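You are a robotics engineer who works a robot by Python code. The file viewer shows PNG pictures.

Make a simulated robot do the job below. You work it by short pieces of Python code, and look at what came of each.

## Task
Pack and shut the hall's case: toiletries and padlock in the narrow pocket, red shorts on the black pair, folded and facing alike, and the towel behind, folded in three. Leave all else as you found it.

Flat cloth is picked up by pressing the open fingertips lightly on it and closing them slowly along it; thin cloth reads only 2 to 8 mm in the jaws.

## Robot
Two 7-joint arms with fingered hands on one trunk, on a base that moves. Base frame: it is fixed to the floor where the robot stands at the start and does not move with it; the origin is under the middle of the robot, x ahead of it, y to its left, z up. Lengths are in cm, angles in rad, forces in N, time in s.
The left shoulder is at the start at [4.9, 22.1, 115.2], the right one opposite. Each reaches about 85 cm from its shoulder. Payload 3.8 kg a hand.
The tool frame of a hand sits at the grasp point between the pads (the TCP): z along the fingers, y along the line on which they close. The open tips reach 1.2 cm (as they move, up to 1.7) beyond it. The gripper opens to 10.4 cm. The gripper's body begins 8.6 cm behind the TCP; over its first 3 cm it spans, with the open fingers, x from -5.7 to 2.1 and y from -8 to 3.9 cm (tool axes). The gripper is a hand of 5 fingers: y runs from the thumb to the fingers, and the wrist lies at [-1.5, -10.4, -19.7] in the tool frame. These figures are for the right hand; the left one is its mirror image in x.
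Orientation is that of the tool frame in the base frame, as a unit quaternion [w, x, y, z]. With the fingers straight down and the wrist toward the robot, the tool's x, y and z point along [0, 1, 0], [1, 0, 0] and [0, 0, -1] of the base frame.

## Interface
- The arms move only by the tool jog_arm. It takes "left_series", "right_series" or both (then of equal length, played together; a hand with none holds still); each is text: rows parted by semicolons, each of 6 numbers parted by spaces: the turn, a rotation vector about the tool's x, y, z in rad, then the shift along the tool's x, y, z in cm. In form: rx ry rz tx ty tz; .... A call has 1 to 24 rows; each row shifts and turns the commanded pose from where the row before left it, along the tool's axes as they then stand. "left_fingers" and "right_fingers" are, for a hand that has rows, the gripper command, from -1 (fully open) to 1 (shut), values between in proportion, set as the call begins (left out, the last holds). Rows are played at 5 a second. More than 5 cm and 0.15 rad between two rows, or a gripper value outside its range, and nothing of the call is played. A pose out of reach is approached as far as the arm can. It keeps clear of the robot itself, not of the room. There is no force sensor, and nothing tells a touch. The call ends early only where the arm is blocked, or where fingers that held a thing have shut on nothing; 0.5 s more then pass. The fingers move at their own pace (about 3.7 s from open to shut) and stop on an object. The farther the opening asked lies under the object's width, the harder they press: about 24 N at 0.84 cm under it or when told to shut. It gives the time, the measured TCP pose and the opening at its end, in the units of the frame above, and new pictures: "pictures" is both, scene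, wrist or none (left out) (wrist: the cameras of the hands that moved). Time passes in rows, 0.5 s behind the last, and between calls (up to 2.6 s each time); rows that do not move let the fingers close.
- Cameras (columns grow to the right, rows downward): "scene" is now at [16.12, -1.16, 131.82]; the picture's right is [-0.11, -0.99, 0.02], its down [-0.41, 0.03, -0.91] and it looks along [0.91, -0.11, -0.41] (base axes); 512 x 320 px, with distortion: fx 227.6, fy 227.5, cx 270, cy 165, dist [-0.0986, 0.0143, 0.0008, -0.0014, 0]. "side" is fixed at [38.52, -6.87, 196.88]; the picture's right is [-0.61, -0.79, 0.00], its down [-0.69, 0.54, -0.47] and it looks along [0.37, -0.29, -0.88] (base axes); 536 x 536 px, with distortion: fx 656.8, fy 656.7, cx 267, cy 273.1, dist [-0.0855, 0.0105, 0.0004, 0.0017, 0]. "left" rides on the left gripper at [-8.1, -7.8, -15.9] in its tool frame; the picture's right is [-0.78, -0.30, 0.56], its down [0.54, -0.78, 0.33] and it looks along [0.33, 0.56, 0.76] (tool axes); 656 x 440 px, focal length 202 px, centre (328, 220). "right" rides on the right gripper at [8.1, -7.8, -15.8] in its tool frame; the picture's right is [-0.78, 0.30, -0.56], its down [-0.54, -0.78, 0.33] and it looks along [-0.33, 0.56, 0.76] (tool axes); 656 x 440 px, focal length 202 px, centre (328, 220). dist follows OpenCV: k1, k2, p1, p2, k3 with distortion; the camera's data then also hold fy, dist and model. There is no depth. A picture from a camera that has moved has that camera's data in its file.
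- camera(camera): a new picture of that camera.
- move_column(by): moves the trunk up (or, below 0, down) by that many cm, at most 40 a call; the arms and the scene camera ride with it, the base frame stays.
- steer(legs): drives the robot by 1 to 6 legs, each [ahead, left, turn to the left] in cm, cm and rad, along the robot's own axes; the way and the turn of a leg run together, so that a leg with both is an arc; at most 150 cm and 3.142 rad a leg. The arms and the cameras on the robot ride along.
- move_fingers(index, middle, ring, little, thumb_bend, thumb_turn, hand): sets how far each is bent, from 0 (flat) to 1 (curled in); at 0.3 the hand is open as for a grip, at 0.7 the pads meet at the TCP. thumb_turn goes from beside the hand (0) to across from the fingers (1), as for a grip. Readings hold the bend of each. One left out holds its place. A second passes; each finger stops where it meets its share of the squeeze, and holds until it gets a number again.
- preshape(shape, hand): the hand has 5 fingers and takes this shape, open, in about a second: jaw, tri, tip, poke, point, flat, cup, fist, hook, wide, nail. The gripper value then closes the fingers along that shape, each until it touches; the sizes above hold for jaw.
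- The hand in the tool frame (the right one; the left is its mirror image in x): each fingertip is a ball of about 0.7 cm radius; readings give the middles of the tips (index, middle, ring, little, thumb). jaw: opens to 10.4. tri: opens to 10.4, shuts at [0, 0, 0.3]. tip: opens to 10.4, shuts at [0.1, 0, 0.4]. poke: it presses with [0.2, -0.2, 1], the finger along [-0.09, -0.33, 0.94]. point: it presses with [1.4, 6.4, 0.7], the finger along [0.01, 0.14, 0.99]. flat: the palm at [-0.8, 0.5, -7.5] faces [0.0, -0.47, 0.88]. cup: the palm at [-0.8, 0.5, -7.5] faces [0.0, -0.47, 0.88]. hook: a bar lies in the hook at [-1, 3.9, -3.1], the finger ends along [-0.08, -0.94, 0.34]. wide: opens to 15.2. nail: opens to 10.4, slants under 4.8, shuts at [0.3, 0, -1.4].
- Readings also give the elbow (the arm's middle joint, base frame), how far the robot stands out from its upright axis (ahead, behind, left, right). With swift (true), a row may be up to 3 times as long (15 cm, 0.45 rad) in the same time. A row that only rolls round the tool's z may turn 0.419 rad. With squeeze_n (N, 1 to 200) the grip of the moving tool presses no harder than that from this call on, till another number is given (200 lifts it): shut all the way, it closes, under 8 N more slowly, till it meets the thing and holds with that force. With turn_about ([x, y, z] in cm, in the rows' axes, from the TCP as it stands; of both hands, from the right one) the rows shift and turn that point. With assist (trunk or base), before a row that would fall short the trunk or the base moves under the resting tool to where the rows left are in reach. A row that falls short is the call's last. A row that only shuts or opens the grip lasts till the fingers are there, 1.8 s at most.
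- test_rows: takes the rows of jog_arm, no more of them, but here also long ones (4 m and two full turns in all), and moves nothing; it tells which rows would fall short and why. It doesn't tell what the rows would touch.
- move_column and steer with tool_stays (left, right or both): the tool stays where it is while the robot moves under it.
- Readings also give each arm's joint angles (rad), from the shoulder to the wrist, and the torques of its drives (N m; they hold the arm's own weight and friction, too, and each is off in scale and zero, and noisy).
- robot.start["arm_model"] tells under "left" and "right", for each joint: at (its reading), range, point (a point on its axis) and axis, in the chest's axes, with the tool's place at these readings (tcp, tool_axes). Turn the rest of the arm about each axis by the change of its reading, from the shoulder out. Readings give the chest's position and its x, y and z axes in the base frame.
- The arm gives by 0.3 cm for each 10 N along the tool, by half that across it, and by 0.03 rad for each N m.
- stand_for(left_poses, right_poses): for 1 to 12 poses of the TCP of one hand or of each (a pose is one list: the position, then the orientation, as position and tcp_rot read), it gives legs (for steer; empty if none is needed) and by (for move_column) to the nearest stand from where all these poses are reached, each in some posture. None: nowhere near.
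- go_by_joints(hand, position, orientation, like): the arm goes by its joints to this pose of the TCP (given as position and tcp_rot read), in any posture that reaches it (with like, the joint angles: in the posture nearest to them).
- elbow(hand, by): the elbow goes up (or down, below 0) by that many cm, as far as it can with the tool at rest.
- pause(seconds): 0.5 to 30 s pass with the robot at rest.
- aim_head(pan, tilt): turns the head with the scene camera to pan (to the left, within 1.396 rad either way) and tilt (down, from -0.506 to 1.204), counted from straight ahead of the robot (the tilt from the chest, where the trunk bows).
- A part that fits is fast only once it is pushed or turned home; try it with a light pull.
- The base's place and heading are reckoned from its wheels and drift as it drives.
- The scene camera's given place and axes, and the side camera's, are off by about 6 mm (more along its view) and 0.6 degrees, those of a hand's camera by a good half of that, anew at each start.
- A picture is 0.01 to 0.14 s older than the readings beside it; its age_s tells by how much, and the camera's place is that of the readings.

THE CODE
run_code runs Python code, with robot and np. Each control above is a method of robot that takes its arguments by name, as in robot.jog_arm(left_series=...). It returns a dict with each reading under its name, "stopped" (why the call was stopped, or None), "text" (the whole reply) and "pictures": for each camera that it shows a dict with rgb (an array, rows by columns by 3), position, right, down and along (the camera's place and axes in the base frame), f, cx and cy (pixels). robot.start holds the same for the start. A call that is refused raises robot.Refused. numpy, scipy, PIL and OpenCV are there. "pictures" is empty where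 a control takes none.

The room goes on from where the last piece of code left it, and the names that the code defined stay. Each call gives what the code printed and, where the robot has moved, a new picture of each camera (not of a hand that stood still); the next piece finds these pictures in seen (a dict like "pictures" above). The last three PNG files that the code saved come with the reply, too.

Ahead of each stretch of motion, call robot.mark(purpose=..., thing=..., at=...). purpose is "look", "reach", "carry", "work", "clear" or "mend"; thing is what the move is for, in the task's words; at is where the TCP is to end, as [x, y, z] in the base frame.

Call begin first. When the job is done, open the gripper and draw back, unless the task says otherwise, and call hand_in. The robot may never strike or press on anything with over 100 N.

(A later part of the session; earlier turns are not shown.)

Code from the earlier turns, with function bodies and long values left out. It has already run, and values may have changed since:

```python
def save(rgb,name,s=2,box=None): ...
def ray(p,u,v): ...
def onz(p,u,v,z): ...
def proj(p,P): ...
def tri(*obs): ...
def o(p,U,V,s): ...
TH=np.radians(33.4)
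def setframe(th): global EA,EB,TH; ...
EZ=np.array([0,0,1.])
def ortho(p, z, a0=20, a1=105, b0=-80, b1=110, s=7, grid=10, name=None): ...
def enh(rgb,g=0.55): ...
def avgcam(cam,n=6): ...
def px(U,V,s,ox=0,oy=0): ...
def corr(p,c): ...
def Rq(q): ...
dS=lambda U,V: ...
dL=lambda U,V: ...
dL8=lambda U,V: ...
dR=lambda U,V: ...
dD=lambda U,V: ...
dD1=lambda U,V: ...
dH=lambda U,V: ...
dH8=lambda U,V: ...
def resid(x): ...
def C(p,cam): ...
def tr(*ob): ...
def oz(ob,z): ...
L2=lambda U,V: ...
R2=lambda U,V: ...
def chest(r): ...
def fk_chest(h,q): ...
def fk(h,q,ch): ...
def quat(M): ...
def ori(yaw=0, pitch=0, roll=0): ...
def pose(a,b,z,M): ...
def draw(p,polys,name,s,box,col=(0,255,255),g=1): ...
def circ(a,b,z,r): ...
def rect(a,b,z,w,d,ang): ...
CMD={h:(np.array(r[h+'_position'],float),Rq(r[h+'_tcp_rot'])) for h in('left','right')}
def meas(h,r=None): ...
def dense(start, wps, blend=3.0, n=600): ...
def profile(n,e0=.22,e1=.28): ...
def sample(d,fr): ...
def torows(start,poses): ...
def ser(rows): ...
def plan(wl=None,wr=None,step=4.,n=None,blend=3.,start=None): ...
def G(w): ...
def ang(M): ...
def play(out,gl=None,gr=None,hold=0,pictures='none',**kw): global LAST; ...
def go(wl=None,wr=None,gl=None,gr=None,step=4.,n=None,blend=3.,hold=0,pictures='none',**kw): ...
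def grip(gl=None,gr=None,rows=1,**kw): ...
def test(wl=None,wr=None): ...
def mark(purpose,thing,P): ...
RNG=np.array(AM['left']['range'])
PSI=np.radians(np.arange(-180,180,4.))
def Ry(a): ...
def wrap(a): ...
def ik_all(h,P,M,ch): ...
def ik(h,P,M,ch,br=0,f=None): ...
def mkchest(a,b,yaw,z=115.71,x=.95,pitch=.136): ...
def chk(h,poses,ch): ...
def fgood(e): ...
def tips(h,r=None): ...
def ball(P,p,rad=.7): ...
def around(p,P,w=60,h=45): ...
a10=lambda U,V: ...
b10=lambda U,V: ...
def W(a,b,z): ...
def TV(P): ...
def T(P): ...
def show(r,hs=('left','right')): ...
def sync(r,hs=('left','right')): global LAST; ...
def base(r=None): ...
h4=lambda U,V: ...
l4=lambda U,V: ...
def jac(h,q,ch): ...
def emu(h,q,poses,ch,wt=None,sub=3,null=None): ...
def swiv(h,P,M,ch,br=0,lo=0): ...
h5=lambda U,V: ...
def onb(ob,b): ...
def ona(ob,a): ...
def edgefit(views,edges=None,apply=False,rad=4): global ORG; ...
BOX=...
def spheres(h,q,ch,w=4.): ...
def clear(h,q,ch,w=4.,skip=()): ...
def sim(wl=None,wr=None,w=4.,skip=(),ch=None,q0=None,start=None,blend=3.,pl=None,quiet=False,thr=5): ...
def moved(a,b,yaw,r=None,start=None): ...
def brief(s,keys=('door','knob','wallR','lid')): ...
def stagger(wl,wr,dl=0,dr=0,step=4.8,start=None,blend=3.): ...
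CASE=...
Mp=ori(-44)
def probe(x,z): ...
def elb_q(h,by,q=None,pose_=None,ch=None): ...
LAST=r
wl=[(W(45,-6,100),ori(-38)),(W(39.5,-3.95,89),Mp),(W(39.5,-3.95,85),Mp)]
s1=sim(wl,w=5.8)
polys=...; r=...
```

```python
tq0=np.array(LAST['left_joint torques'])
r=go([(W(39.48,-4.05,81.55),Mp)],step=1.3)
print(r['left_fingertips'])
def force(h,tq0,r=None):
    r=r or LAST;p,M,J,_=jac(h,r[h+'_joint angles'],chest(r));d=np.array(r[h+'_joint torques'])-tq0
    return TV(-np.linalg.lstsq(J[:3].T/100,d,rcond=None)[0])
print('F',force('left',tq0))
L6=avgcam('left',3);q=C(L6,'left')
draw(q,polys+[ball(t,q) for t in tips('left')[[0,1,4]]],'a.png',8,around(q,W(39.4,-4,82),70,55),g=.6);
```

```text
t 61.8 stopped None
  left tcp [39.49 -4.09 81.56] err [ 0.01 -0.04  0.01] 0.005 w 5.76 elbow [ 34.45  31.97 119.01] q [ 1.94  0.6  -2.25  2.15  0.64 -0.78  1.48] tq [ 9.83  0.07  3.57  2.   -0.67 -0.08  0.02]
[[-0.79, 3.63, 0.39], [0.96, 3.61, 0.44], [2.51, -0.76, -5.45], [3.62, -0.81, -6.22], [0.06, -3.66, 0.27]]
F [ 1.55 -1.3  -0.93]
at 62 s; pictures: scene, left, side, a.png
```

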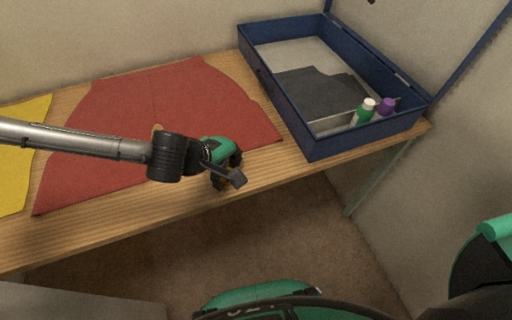

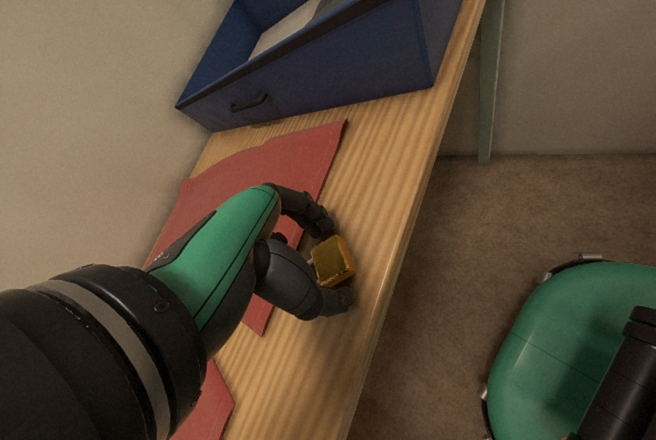

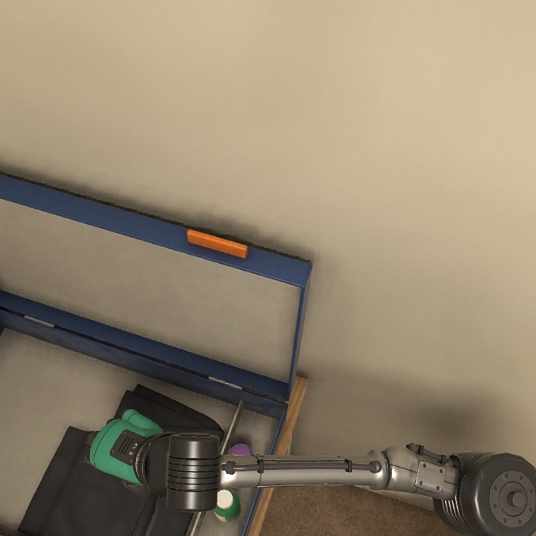

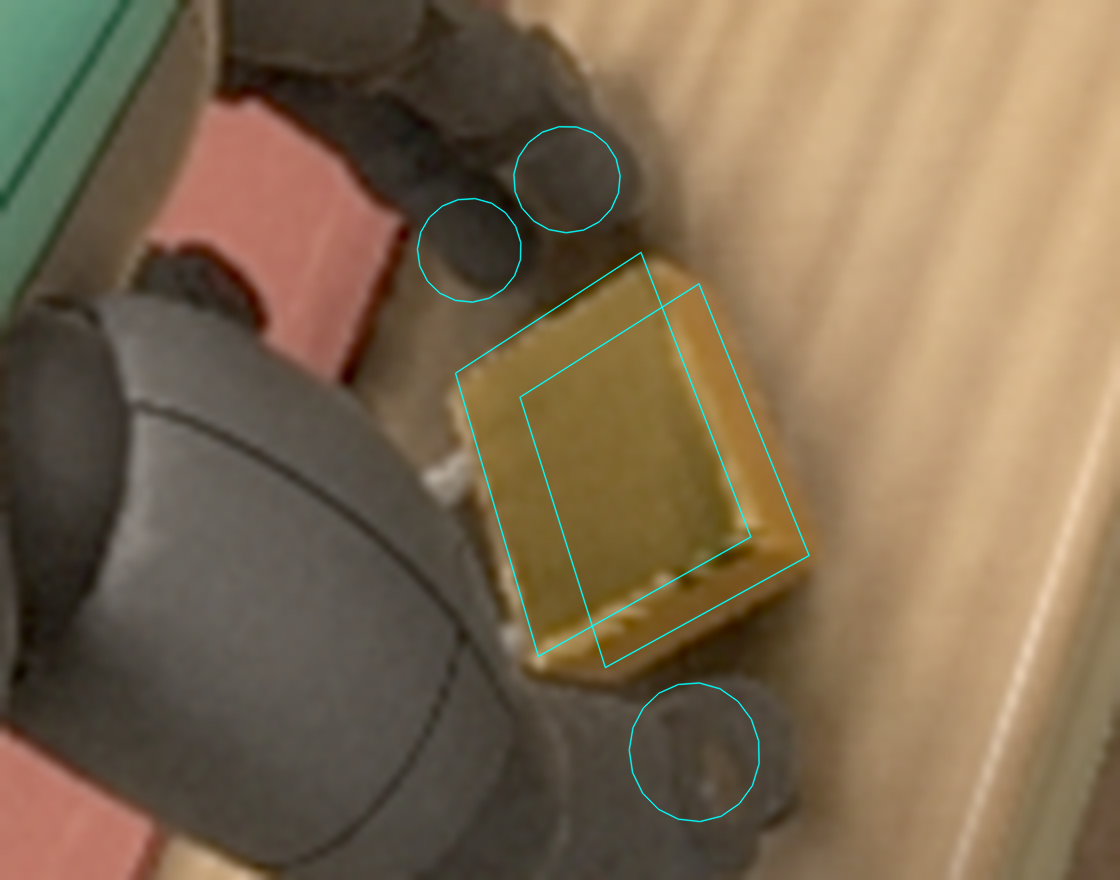

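```python
tq0=np.array(LAST['left_joint torques'])
r=go([(W(39.5,-3.92,81.2),Mp)],step=1.3);print('F',force('left',tq0),r['left_fingertips'])
ez=TV(meas('left')[0]-CMD['left'][0])[2]
if ez>0.04:
    r=grip(gl=1,rows=1,squeeze_n=8);print(r['left_fingertips'],r['left_bend'],'F',force('left',tq0))
    mark('carry','padlock',W(39.0,-32.3,82))
    r=play({'left':[(W(39.5,-3.92,81.2+.8*i),Mp) for i in range(1,5)]});print(r['left_fingertips'])
L7=avgcam('left',3);q=C(L7,'left')
draw(q,[ball(t,q) for t in tips('left')[[0,1,4]]],'a.png',8,around(q,meas('left')[0],70,55),g=.6);
```

```text
t 62.6 stopped None
  left tcp [39.49 -3.99 81.28] err [-0.01 -0.07  0.08] 0.005 w 5.76 elbow [ 34.29  32.82 117.7 ] q [ 1.87  0.63 -2.2   2.15  0.63 -0.8   1.43] tq [ 9.65 -0.79  3.2   1.62 -0.66  0.12  0.02]
F [-1.07  2.57  2.86] [[-0.79, 3.63, 0.39], [0.96, 3.61, 0.44], [2.51, -0.76, -5.45], [3.62, -0.81, -6.22], [0.06, -3.66, 0.27]]
t 64.3 stopped None
  left tcp [39.46 -3.98 81.24] err [-0.04 -0.06  0.04] 0.005 w 3.53 elbow [ 34.28  32.81 117.61] q [ 1.87  0.63 -2.2   2.15  0.63 -0.8   1.43] tq [ 9.99 -0.33  3.55  1.86 -0.67  0.09  0.  ]
[[-0.83, 2.39, 0.44], [0.88, 2.35, 0.45], [2.53, -0.75, -5.97], [3.61, -0.75, -6.61], [-0.01, -2.67, 0.28]] [0.57, 0.57, 0.98, 0.99, 0.56, 1.0] F [-0.41  1.12  0.71]
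t 65.6 stopped None
  left tcp [39.48 -3.97 84.45] err [-0.02 -0.05  0.05] 0.005 w 3.5 elbow [ 33.79  33.52 119.51] q [ 1.95  0.66 -2.17  2.19  0.74 -0.81  1.37] tq [10.54 -0.44  4.1   1.22 -0.6   0.16 -0.05]
[[-0.83, 2.39, 0.44], [0.88, 2.35, 0.45], [2.53, -0.43, -6.58], [3.62, -0.61, -6.98], [-0.01, -2.67, 0.28]]
at 66 s; pictures: scene, left, side, a.png
```

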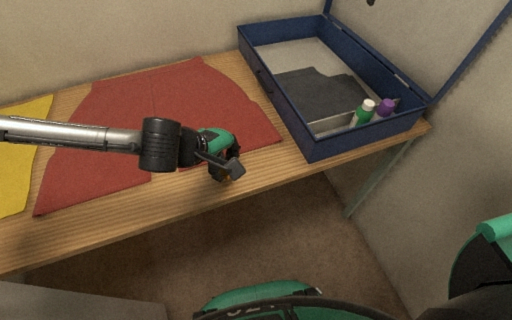

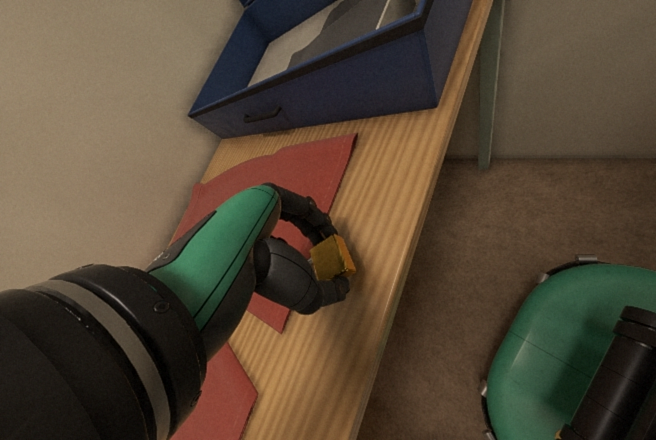

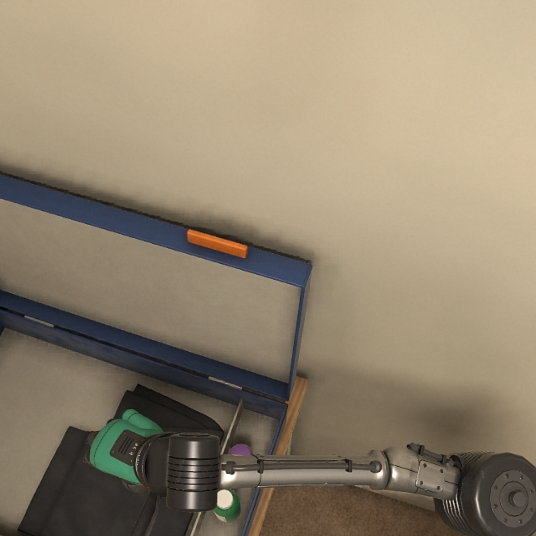

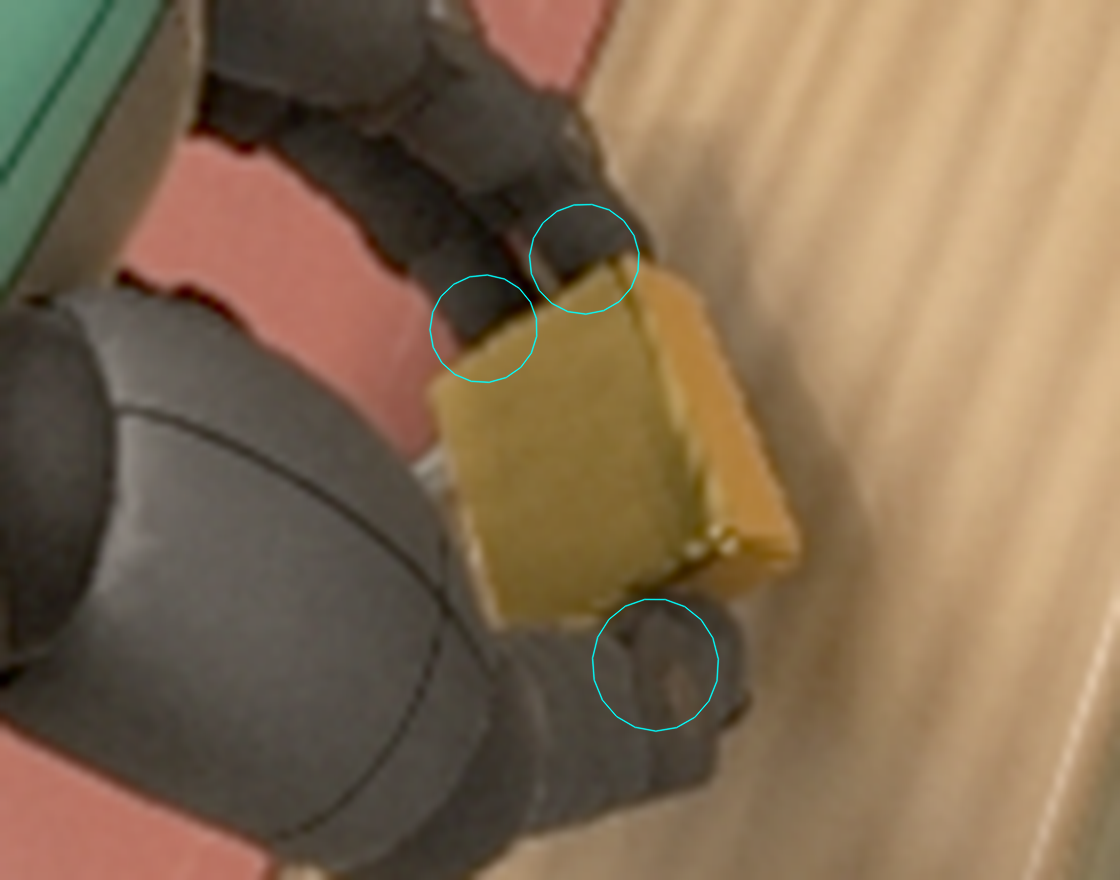

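```python
Mk=ori(-91)
wl=[(W(39.5,-6,93),ori(-47)),(W(39.2,-30,94),ori(-88)),(W(39.2,-32.3,91.5),Mk),(W(39.2,-32.3,86.3),Mk)]
s1=sim(wl,w=3.6)
if s1['info']['left'][1]['door'][0]>1.5 and s1['info']['left'][0]>.08:
    r=go(wl,step=3.2,blend=2.5)
    L8=avgcam('left',3);q=C(L8,'left');H7=avgcam('scene',3)
    draw(q,CASE,'a.png',5,around(q,meas('left')[0],120,90),g=.6);q=C(H7,'scene');draw(q,CASE,'b.png',8,around(q,meas('left')[0],70,55),g=.6)
```

```text
left n 21 margin 0.22 j2@20 end q [ 1.66 -0.18 -1.82  1.04  1.82 -0.71 -0.27] elbow [ 32.87   9.22 113.27] {'door': (2.6, 'el', 3), 'table': (4.0, 'tip', 0), 'caseL': (2.5, 'thb', 20), 'caseN': (1.5, 'fing', 20), 'div': (3.1, 'curl', 20), 'green': (1.9, 'fing', 18)}
arm-arm (10.0, 'wr', 'cam', 14)
t 69.4 stopped None
  left tcp [ 39.16 -32.34  86.34] err [-0.04 -0.04  0.04] 0.003 w 3.5 elbow [ 32.74   9.81 110.01] q [ 1.53 -0.16 -1.62  1.04  1.57 -0.83 -0.23] tq [12.81 -1.46  4.5   3.14  0.24  0.78  0.02]
at 69 s; pictures: scene, left, side, a.png, b.png
```

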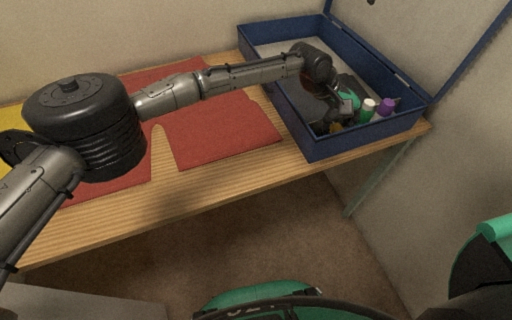

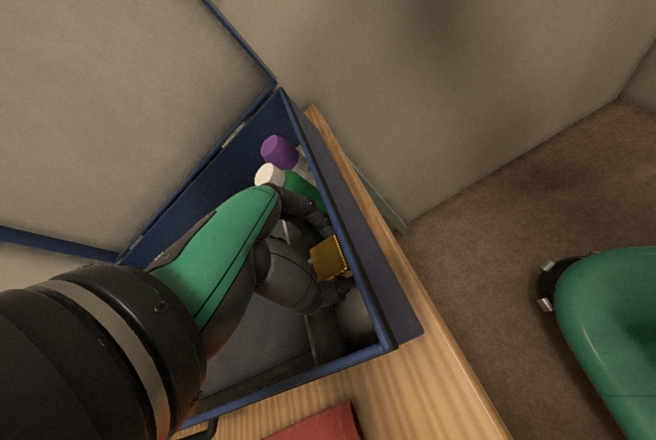

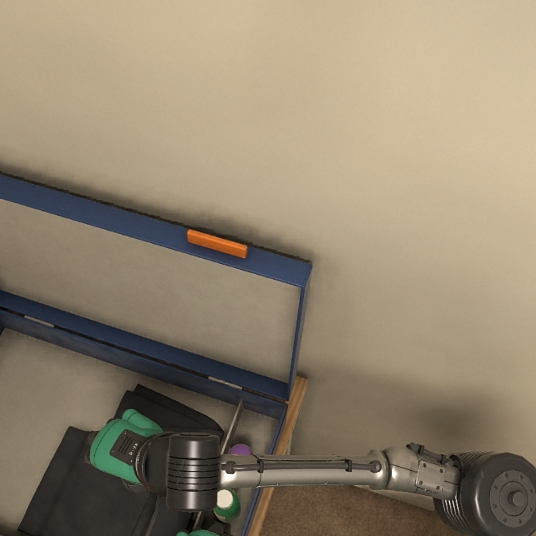

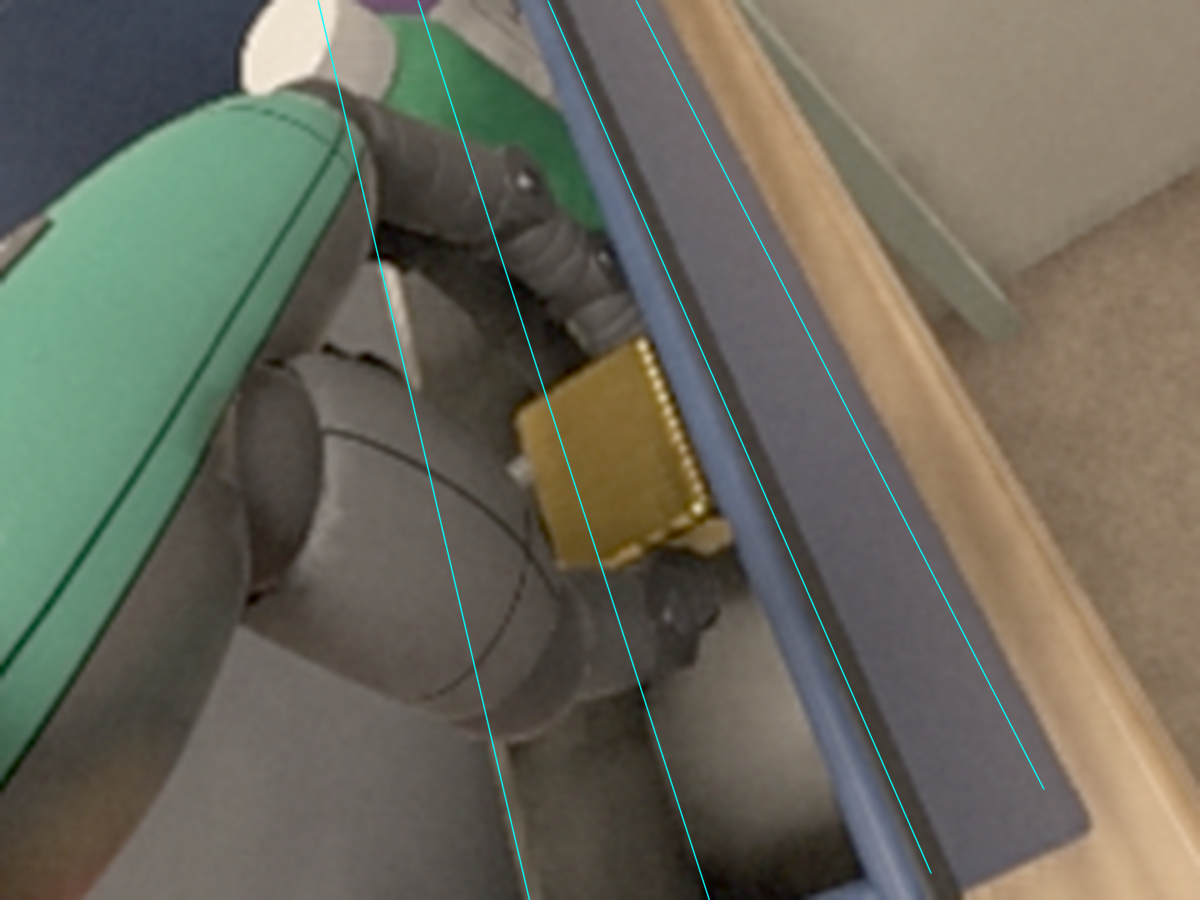

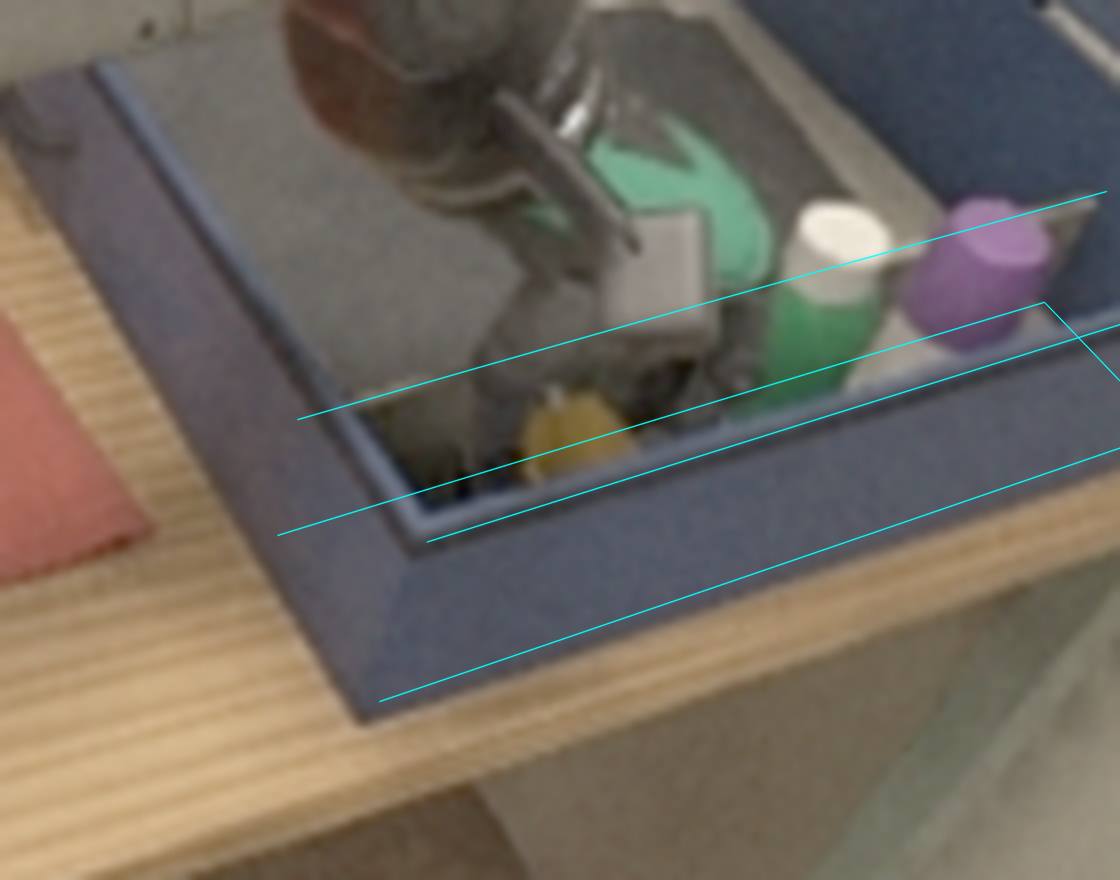

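```python
tq0=np.array(LAST['left_joint torques'])
r=go([(W(39.0,-32.3,82.8),Mk)],step=1.3);print('F',force('left',tq0))
e=TV(meas('left')[0]-CMD['left'][0])
if np.abs(e).max()<.12:
    r=go([(W(39.0,-32.3,81.85),Mk)],step=.7,pictures='wrist');print('F',force('left',tq0))
```

```text
t 70.6 stopped None
  left tcp [ 38.94 -32.37  82.85] err [-0.06 -0.07  0.05] 0.005 w 3.5 elbow [ 32.1    9.42 108.11] q [ 1.46 -0.18 -1.64  1.    1.54 -0.79 -0.26] tq [12.72 -2.02  3.89  3.55  0.18  0.75  0.03]
F [0.73 0.15 0.5 ]
t 71.5 stopped None
  left tcp [ 38.99 -32.33  81.83] err [-0.01 -0.03 -0.02] 0.003 w 3.5 elbow [ 31.89   9.31 107.5 ] q [ 1.44 -0.18 -1.64  0.98  1.53 -0.78 -0.28] tq [12.45 -2.04  3.8   3.51  0.14  0.82  0.04]
F [0.57 0.76 1.22]
at 71 s; pictures: scene, left, side
```

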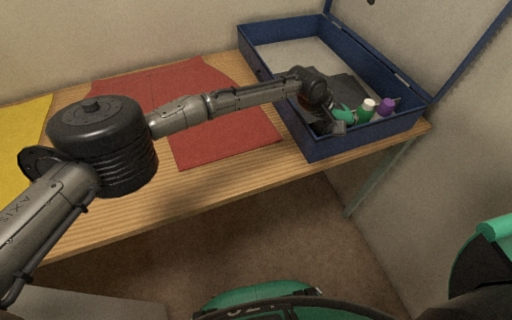

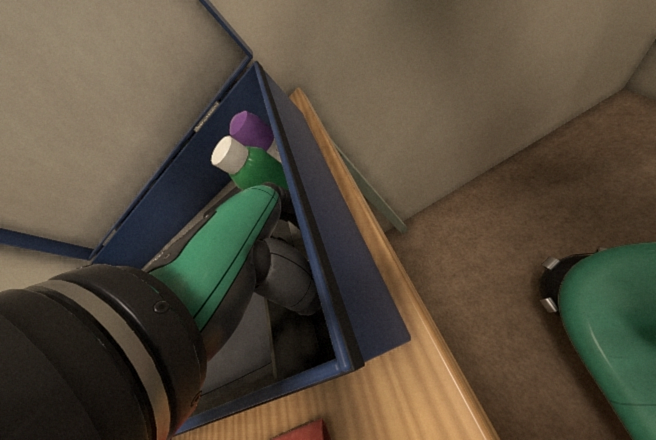

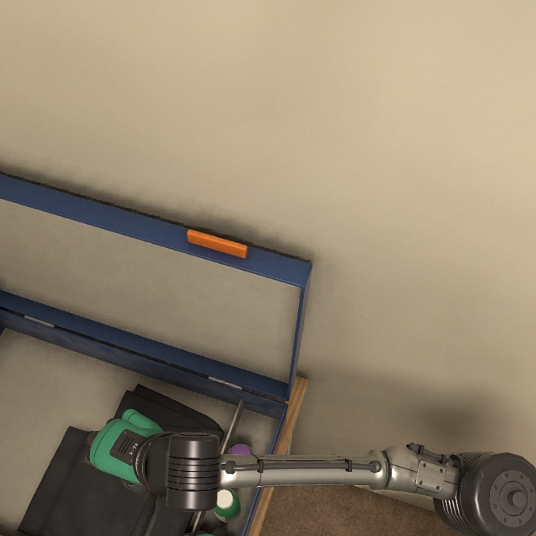

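```python
mark('clear','padlock',W(48,-22,104))
r=grip(gl=G(4.8),rows=1)
wl=[(W(39.05,-32.2,95),Mk),(W(50,-18,106),ori(-50))]
s1=sim(wl,w=4.8)
if r['left_grip_width']>4.3 and s1['info']['left'][1]['door'][0]>2:
    r=go(wl,step=4.2,blend=2.5)
R10=avgcam('right',3);save(enh(R10['rgb'],.7),'a.png',4,(90,250,380,420))
```

```text
t 73.0 stopped None
  left tcp [ 38.98 -32.33  81.91] err [-0.02 -0.03  0.06] 0.003 w 4.8 elbow [ 31.9    9.33 107.6 ] q [ 1.44 -0.18 -1.64  0.98  1.53 -0.78 -0.28] tq [12.1  -2.1   3.43  3.42  0.13  0.63  0.01]
left n 19 margin 0.22 j2@0 end q [ 1.93  0.28 -1.55  1.46  1.44 -1.12  0.57] elbow [ 35.51  22.39 121.57] {'table': (1.5, 'tip', 0), 'caseL': (1.1, 'thb', 0), 'caseN': (0.7, 'thb', 0), 'div': (-0.3, 'curl', 0), 'green': (1.6, 'fing', 2)}
arm-arm (6.2, 'cam', 'cam', 18)
t 75.7 stopped None
  left tcp [ 50.02 -17.92 105.97] err [ 0.02  0.08 -0.03] 0.006 w 4.8 elbow [ 35.44  22.6  121.7 ] q [ 1.93  0.29 -1.55  1.46  1.45 -1.11  0.56] tq [12.62 -0.1   4.75 -0.39 -0.33  0.46 -0.06]
at 76 s; pictures: scene, left, side, a.png
```

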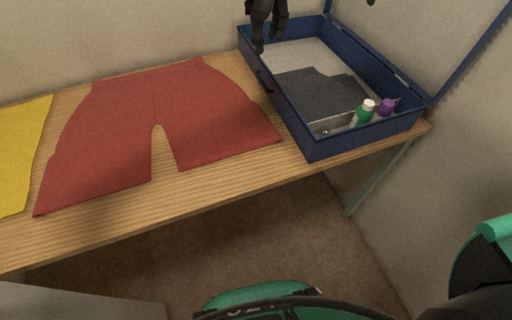

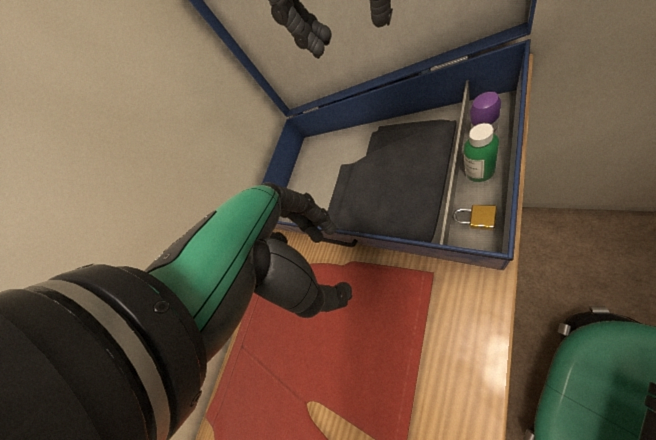

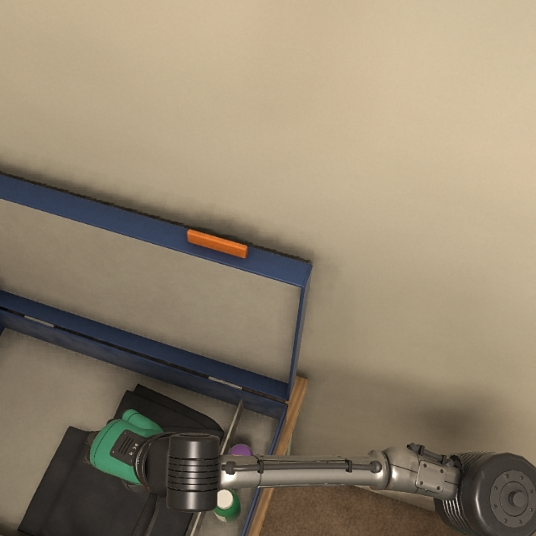

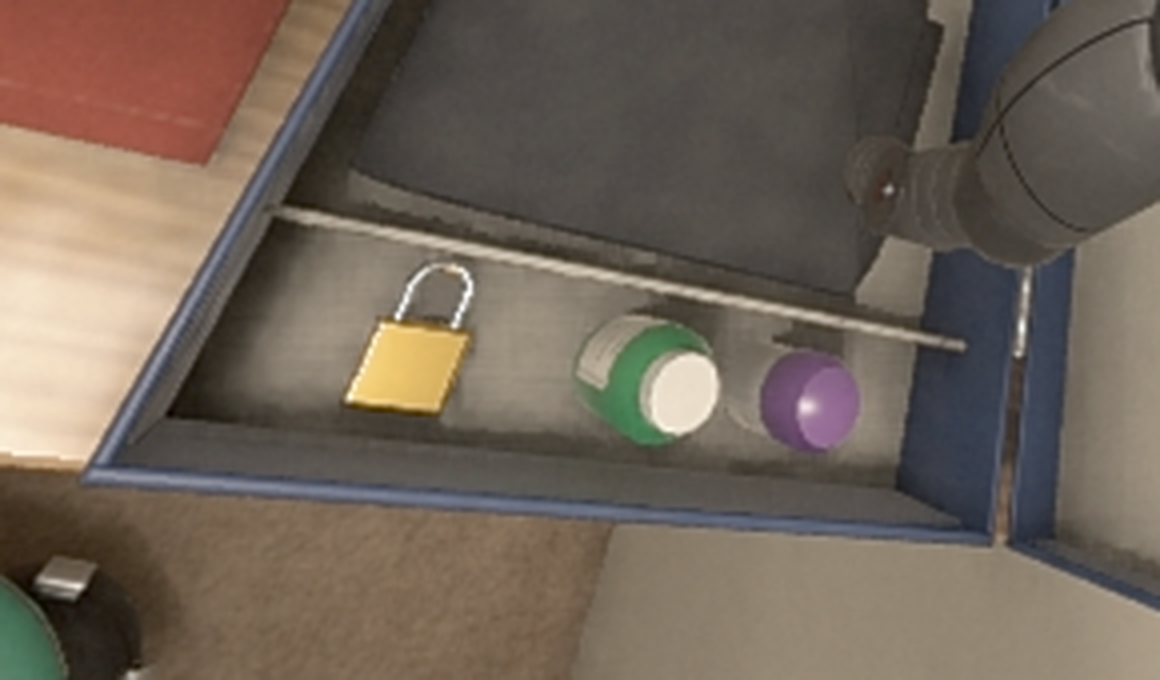

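```python
H8=avgcam('scene',4)
mark('look','own trunk, before driving up to the table',meas('left')[0])
r=robot.aim_head(pan=0.0,tilt=1.15);LAST=r
H9=avgcam('scene',4);q=C(H9,'scene')
x0,y0,hd=LAST['robot x, y, heading'];fw=np.array([np.cos(hd),np.sin(hd),0]);lf=np.array([-fw[1],fw[0],0]);o0=np.array([x0,y0,0])
print('cam',(q['position']-o0)@fw,q['position'][2])
lines=[np.array([o0+fw*x+lf*y+EZ*80 for y in np.linspace(-25,25,20)]) for x in(0,5,10,15,20)]
draw(q,lines,'a.png',4,(110,100,430,320),g=.55);
```

```text
cam 10.937550710978767 126.2997526813619
at 77 s; pictures: scene, side, a.png
```

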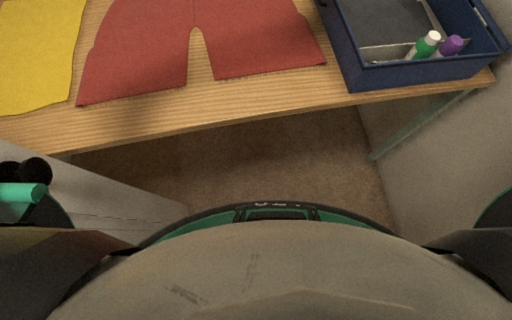

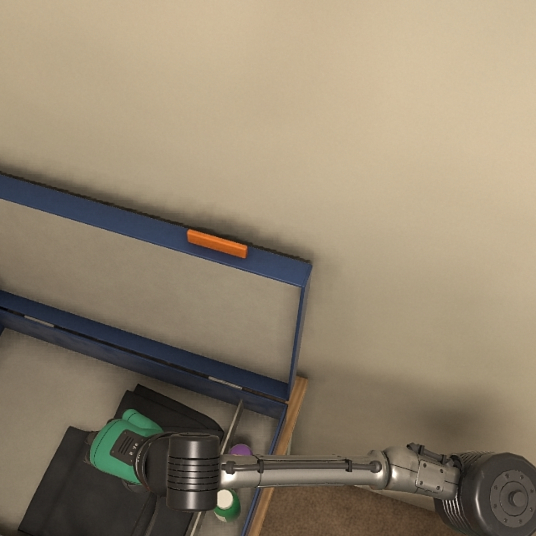

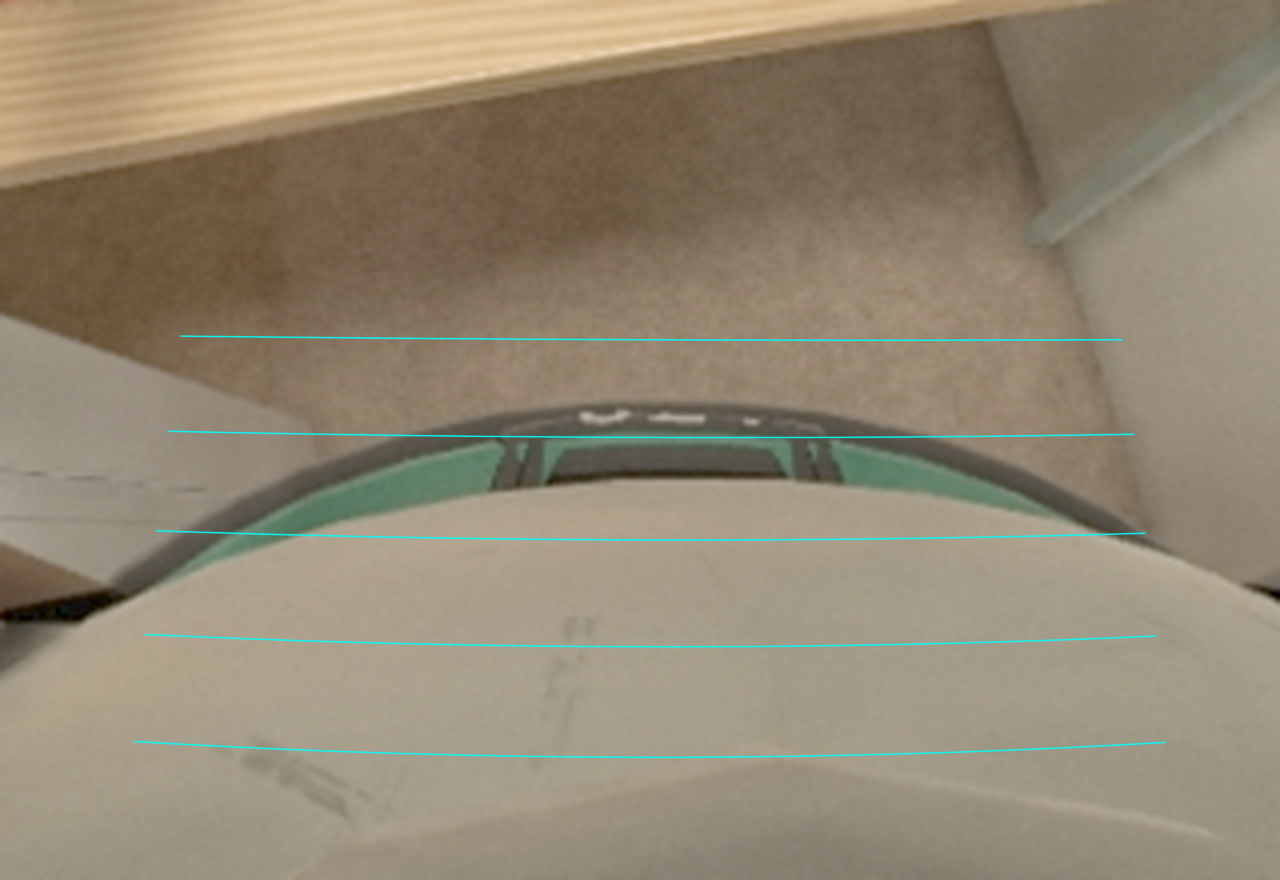

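```python
def spheres(h,q,ch,w=4.):
    p,M,pt,ax=fk(h,q,ch);sg=1 if h=='left' else -1;s,e,wr=pt[1],pt[3],pt[5];out=[('sh',s,8.5)]
    up=(pt[2]-s)/np.linalg.norm(pt[2]-s);fo=(wr-pt[4])/np.linalg.norm(wr-pt[4])
    out+=[('up',s+up*9,7.),('up',s+up*16,5.5),('up',s+up*23,3.8),('el',e,6.2),('el',s+up*27,4.)]
    out+=[('fa',wr-fo*d,3.) for d in(7,12,17,22,27,31)]+[('wr',wr+ax[5]*2,4.2),('wr',wr-ax[5]*2,4.2),('wr',pt[6]+(pt[6]-wr)*.3,4.)]
    for nm,v,r_ in [('palm',(1.5,-3,-10.8),3.9),('palm',(0,1,-8.3),2.6),('palm',(3.2,1,-8.3),2.6),('thb',(-.3,-3.4-w*.12,-6.5),2.1),('cam',(-8.6,-8.6,-17),2.6),('cam',(-4.5,-7.5,-16),1.5),('fing',(0,2.2+w*.3,-3.5),1.8),('curl',(3.6,1.5,-5.6),1.9),('th',(0,-1.7-w*.42,-2.4),1.2),('tip',(0,-.7-w/2,.3),.8),('tip',(0,.7+w/2,.3),.8)]:
        out.append((nm,p+M@(np.array(v)*[sg,1,1]),r_))
    return out
def SP(h,q,ch,w=4.):
    S_=spheres(h,q,ch,w);return np.array([s[1] for s in S_]),np.array([s[2] for s in S_])
ROOM=('door','knob','wallR','wallB','lid0','lid1','lid2','lid3','lid4','lid5')
def roomclr(P,r_,keys=ROOM):
    P=T(P);return min((np.linalg.norm(np.maximum(0,np.maximum(np.array(BOX[k][0])-P,P-np.array(BOX[k][1]))),axis=1)-r_).min() for k in keys)
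def cands(h,P,M,ch,mmin=.1,stride=3,keys=ROOM):
    s=ik_all(h,P,M,ch)
    if s is None: return []
    Q,mg,el,w=s;out=[]
    for i in range(0,len(PSI),stride):
        if mg[0,i]>mmin and el[i,2]>88:
            Pp,r_=SP(h,Q[0,i],ch);out.append((mg[0,i],roomclr(Pp,r_,keys),Q[0,i],Pp,r_,T(el[i])))
    return out
def both(Lp,Rp,ch,keys=ROOM):
    A=cands('left',*Lp,ch,keys=keys);B=cands('right',*Rp,ch,keys=keys);best=(-9,)
    for a in A:
        for b in B:
            d=(np.linalg.norm(a[3][:,None]-b[3][None],axis=-1)-a[4][:,None]-b[4]).min()
            sc=min(a[0]*20,b[0]*20,a[1]+1.5,b[1]+1.5,d)
            if sc>best[0]: best=(round(sc,1),round(a[0],2),round(b[0],2),round(a[1],1),round(b[1],1),round(d,1),a[5],b[5])
    return best
ortho(C(H8,'scene'),80.35,a0=35,a1=100,b0=-30,b1=50,s=14,grid=5,name='a.png')
for b in(2,5,8):
  for yaw in(-5,5,15,25):
    for yr in(45,60):
        print(b,yaw,yr,*both((W(87,28.3,81.4),ori(0)),(W(48.5,38.5,81.4),ori(yr)),mkchest(17,b,yaw)))
```

```text
2 -5 45 -9
2 -5 60 -9
2 5 45 -9
2 5 60 -9
2 15 45 -9
2 15 60 -9
2 25 45 -9
2 25 60 -9
5 -5 45 -9
5 -5 60 -9
5 5 45 -9
5 5 60 2.8 0.21 0.14 2.8 6.5 5.4 [ 47.79  36.71 115.6 ] [ 46.72  -4.15 101.74]
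5 15 45 -2.7 0.25 0.12 2.8 4.2 -2.7 [ 44.71  29.8  109.5 ] [37.88 -1.16 91.56]
5 15 60 -2.0 0.25 0.16 2.8 6.5 -2.0 [ 44.71  29.8  109.5 ] [38.69 -2.19 91.35]
5 25 45 -9
5 25 60 -9
8 -5 45 -9
8 -5 60 -9
8 5 45 2.8 0.22 0.17 1.3 4.2 6.1 [ 48.22  38.32 115.58] [41.99 -2.32 95.1 ]
8 5 60 2.8 0.22 0.17 1.3 6.5 6.9 [ 48.22  38.32 115.58] [39.47 -2.76 92.86]
8 15 45 -2.0 0.25 0.12 2.7 4.2 -2.0 [ 44.81  31.62 109.68] [33.85  0.42 89.42]
8 15 60 -1.1 0.25 0.15 2.7 6.5 -1.1 [ 44.81  31.62 109.68] [34.6  -0.35 89.26]
8 25 45 -9
8 25 60 -9
at 77 s; pictures: a.png
```

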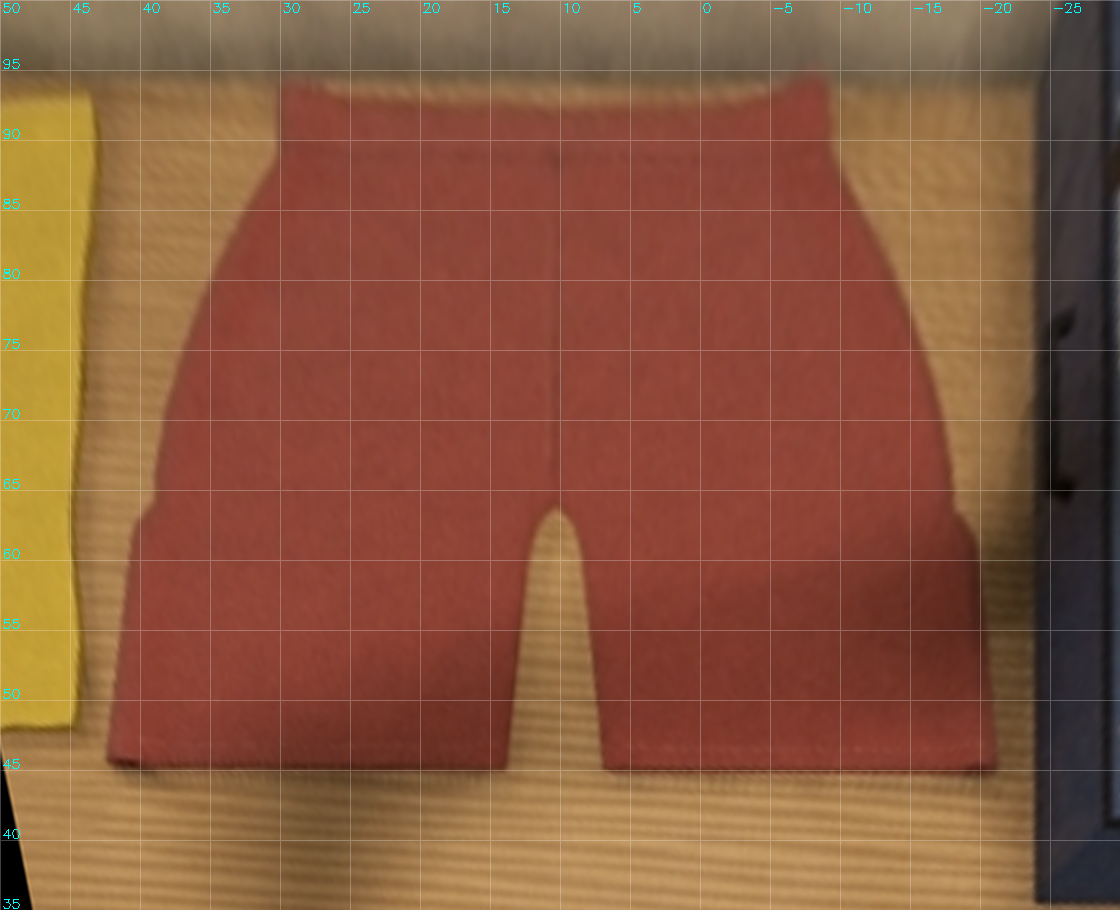

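```python
def rp(x,y,z): return o0+fw*x+lf*y+EZ*z
hd_=np.degrees(hd-TH)
for z in(105,92,80,70):
    out=[]
    for x in range(24,-13,-3):
        M=ori(hd_-130,25)
        rows=[(rp(38,14,z+4),ori(hd_-90,25)),(rp(28,3,z),M),(rp(x,0,z),M)]
        t=robot.test_rows(left_series=ser(torows(CMD['left'],rows)))['text'].split('\n')[0]
        if 'every' not in t: print(z,x,t[:200]);break
    else: print(z,'free')
```

```text
105 15 left hand would fall short: row 3 (row 3: the arm would meet the robot's body; short by 1.9 cm and 0.0 rad; the last pose is in reach with the trunk moved by 10.0 cm; with assist the robot looks for a
92 12 left hand would fall short: row 3 (row 3: the arm would meet the robot's body; short by 2.2 cm and 0.0 rad; the last pose is in reach with the trunk moved by 5.0 cm; with assist the robot looks for a 
80 3 left hand would fall short: row 3 (row 3: the arm would meet the robot's body; short by 2.5 cm and 0.0 rad; the last pose is in reach with the trunk moved by 5.0 cm; with assist the robot looks for a 
70 18 left hand would fall short: row 3 (row 3: the arm would meet the robot's body; short by 1.3 cm and 0.0 rad; the last pose is in reach with the trunk moved by -10.0 cm; with assist the robot looks for
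at 77 s; pictures: scene, side
```

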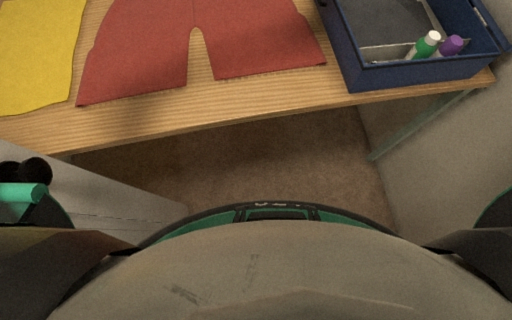

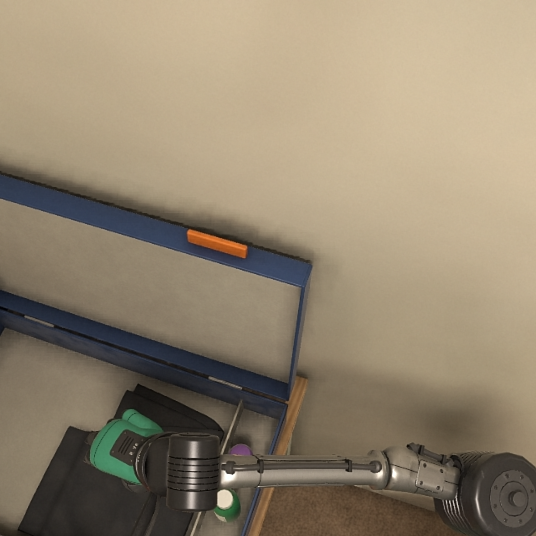

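```python
for z in(86,76,73,66):
    for x in range(24,-13,-2):
        M=ori(hd_-130,25)
        rows=[(rp(38,14,z+4),ori(hd_-90,25)),(rp(28,3,z),M),(rp(x,0,z),M)]
        t=robot.test_rows(left_series=ser(torows(CMD['left'],rows)))['text'].split('\n')[0]
        if 'every' not in t: print(z,x,t[:110]);break
    else: print(z,'free')
for a in(20,23):
 for b in(3,6,8):
  for yaw in(-5,3,10):
    for yr in(45,60):
        print(a,b,yaw,yr,*both((W(87,28.3,81.4),ori(0)),(W(49,38,81.4),ori(yr)),mkchest(a,b,yaw)))
```

```text
86 8 left hand would fall short: row 3 (row 3: joint 4 at its end (1 is at the shoulder); short by 1.5 cm and 0.0 r
76 12 left hand would fall short: row 3 (row 3: the arm would meet the robot's body; short by 2.3 cm and 0.0 rad; th
73 18 left hand would fall short: row 3 (row 3: the arm would meet the robot's body; short by 1.0 cm and 0.0 rad; th
66 18 left hand would fall short: row 3 (row 3: the arm would meet the robot's body; short by 1.3 cm and 0.0 rad; th
20 3 -5 45 -9
20 3 -5 60 -9
20 3 3 45 -9
20 3 3 60 -9
20 3 10 45 2.1 0.64 0.1 2.8 4.9 3.2 [ 46.9   39.03 112.06] [ 49.69  -2.62 101.6 ]
20 3 10 60 3.4 0.64 0.17 2.8 7.2 4.1 [ 46.9   39.03 112.06] [ 50.73  -4.24 101.52]
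20 6 -5 45 -9
20 6 -5 60 -9
20 6 3 45 -9
20 6 3 60 3.0 0.16 0.15 2.3 7.2 9.6 [ 50.41  40.17 118.26] [ 49.22  -4.46 101.23]
20 6 10 45 4.1 0.23 0.21 2.6 4.9 6.6 [ 48.63  38.39 116.31] [ 51.01  -2.31 100.96]
20 6 10 60 4.1 0.23 0.23 2.6 7.2 6.7 [ 48.63  38.39 116.31] [ 54.4   -2.49 108.55]
20 8 -5 45 -9
20 8 -5 60 -9
20 8 3 45 2.2 0.18 0.11 0.7 4.9 8.2 [ 50.82  41.21 118.21] [ 51.69  -1.27 108.39]
20 8 3 60 2.2 0.18 0.13 0.7 7.2 9.6 [ 50.82  41.21 118.21] [ 52.67  -1.8  112.38]
20 8 10 45 2.4 0.24 0.18 0.9 4.9 6.9 [ 48.95  39.43 116.27] [ 54.37   0.98 112.57]
20 8 10 60 2.4 0.24 0.18 0.9 7.2 7.0 [ 48.95  39.43 116.27] [ 54.58   0.76 116.64]
23 3 -5 45 -9
23 3 -5 60 -9
23 3 3 45 -9
23 3 3 60 -9
23 3 10 45 -9
23 3 10 60 2.9 0.19 0.15 2.8 7.2 9.0 [ 49.94  38.97 118.21] [ 53.21  -3.71 101.24]
23 6 -5 45 -9
23 6 -5 60 -9
23 6 3 45 -9
23 6 3 60 2.7 0.34 0.14 1.7 7.2 8.2 [ 51.46  44.04 116.99] [49.51 -4.24 97.64]
23 6 10 45 3.5 0.2 0.18 2.0 4.9 8.3 [ 50.58  40.65 118.21] [51.08 -2.06 97.34]
23 6 10 60 3.5 0.2 0.19 2.0 7.2 9.2 [ 50.58  40.65 118.21] [45.44 -3.43 91.97]
23 8 -5 45 -9
23 8 -5 60 -9
23 8 3 45 2.6 0.14 0.14 1.1 4.9 7.4 [ 52.82  42.99 119.75] [ 51.66  -2.12 100.6 ]
23 8 3 60 2.6 0.14 0.15 1.1 7.2 9.0 [ 52.82  42.99 119.75] [ 55.16  -2.29 108.41]
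23 8 10 45 1.9 0.21 0.13 0.4 4.9 7.8 [ 51.    41.68 118.16] [ 56.75   2.08 112.58]
23 8 10 60 1.9 0.21 0.14 0.4 7.2 9.5 [ 51.    41.68 118.16] [ 57.     1.79 116.77]
at 77 s; pictures: scene, side
```

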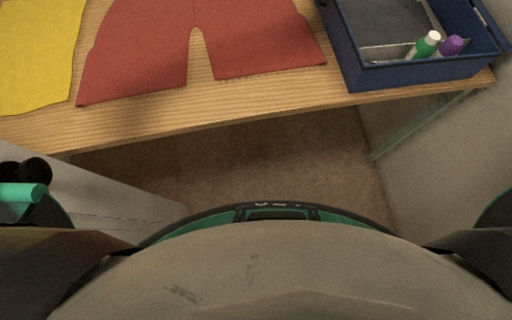

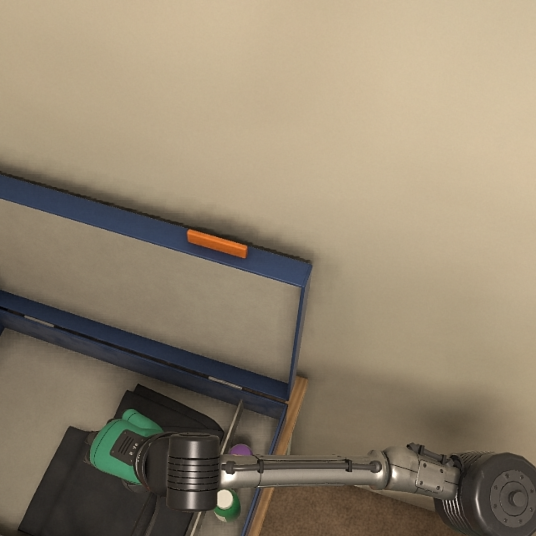

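```python
def ride(a0,a1,q,n=12):
    # emulate a base move with both tools staying; returns q, chest
    out={};worst={}
    for h in q:
        ch_=mkchest(*a0);P,M=fk(h,q[h],ch_)[:2];qq=q[h];mg=9;cl=99
        for t in np.linspace(0,1,n)[1:]:
            ch_=mkchest(*(np.array(a0)*(1-t)+np.array(a1)*t));qq=emu(h,qq,[(P,M)],ch_)[0][0]
            mg=min(mg,np.minimum(qq-RNG[:,0],RNG[:,1]-qq).min());cl=min(cl,roomclr(*SP(h,qq,ch_)))
        out[h]=qq;worst[h[0]]=(round(float(mg),2),round(float(cl),1))
    return out,ch_,worst
def foldsim(B0,B1,yr=55,v=False):
    ch,s0=moved(*B0);k=dict(ch=ch,quiet=not v)
    s1=sim([(W(80,22,110),ori(-10))],[(W(62,2,94),ori(30)),(W(49,38,85),ori(yr))],start=s0,**k)
    s2=sim([(W(87,28.3,90),ori(0)),(W(87,28.3,81.4),ori(0))],[(W(49,38,81.4),ori(yr))],q0=s1['q'],start=s1['start'],**k)
    s3=sim([(W(86,25,89),ori(-3)),(W(86,15,94.5),ori(-10))],[(W(50,33,90),ori(yr-5)),(W(50,16,101),ori(25))],q0=s2['q'],start=s2['start'],**k)
    q,ch,w_=ride(B0,B1,s3['q']);k['ch']=ch
    s4=sim([(W(86.5,2,90),ori(-20)),(W(87,-7.5,83),ori(-25))],[(W(49.5,-3,95),ori(-10)),(W(49,-17,83),ori(-35))],q0=q,start=s3['start'],**k)
    print(B0,B1,yr,brief(s1),brief(s2),brief(s3),w_,brief(s4),sep='\n   ')
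for B0,B1 in[((19,6,8),(17,4,-20)),((20,5,12),(18,0,-18)),((18,6,6),(16,6,-25))]: foldsim(B0,B1)
```

```text
(19, 6, 8)
   (17, 4, -20)
   55
   ({'l': (0.69, -1.6), 'r': (0.15, 6.3)}, 1.3)
   ({'l': (0.72, -1.7), 'r': (0.15, 6.3)}, 3.6)
   ({'l': (0.65, 0.4), 'r': (0.17, 6.6)}, 1.8)
   {'l': (0.73, 2.8), 'r': (0.2, 20.6)}
   ({'l': (0.79, 6.7), 'r': (0.11, 14.0)}, -0.7)
(20, 5, 12)
   (18, 0, -18)
   55
   ({'l': (0.69, -1.1), 'r': (0.07, 6.3)}, 1.3)
   ({'l': (0.67, -1.2), 'r': (0.18, 6.3)}, 2.4)
   ({'l': (0.58, 0.9), 'r': (0.14, 6.6)}, 1.3)
   {'l': (0.67, 3.8), 'r': (0.19, 20.6)}
   ({'l': (0.78, 8.7), 'r': (0.12, 12.9)}, -2.0)
(18, 6, 6)
   (16, 6, -25)
   55
   ({'l': (0.69, -1.6), 'r': (0.15, 6.3)}, 1.0)
   ({'l': (0.71, -1.6), 'r': (0.13, 6.3)}, 3.4)
   ({'l': (0.68, 0.5), 'r': (0.15, 6.6)}, 1.7)
   {'l': (0.76, 2.7), 'r': (0.24, 20.6)}
   ({'l': (0.78, 6.2), 'r': (0.18, 16.6)}, -0.9)
at 77 s; pictures: none, as the robot has not moved
```

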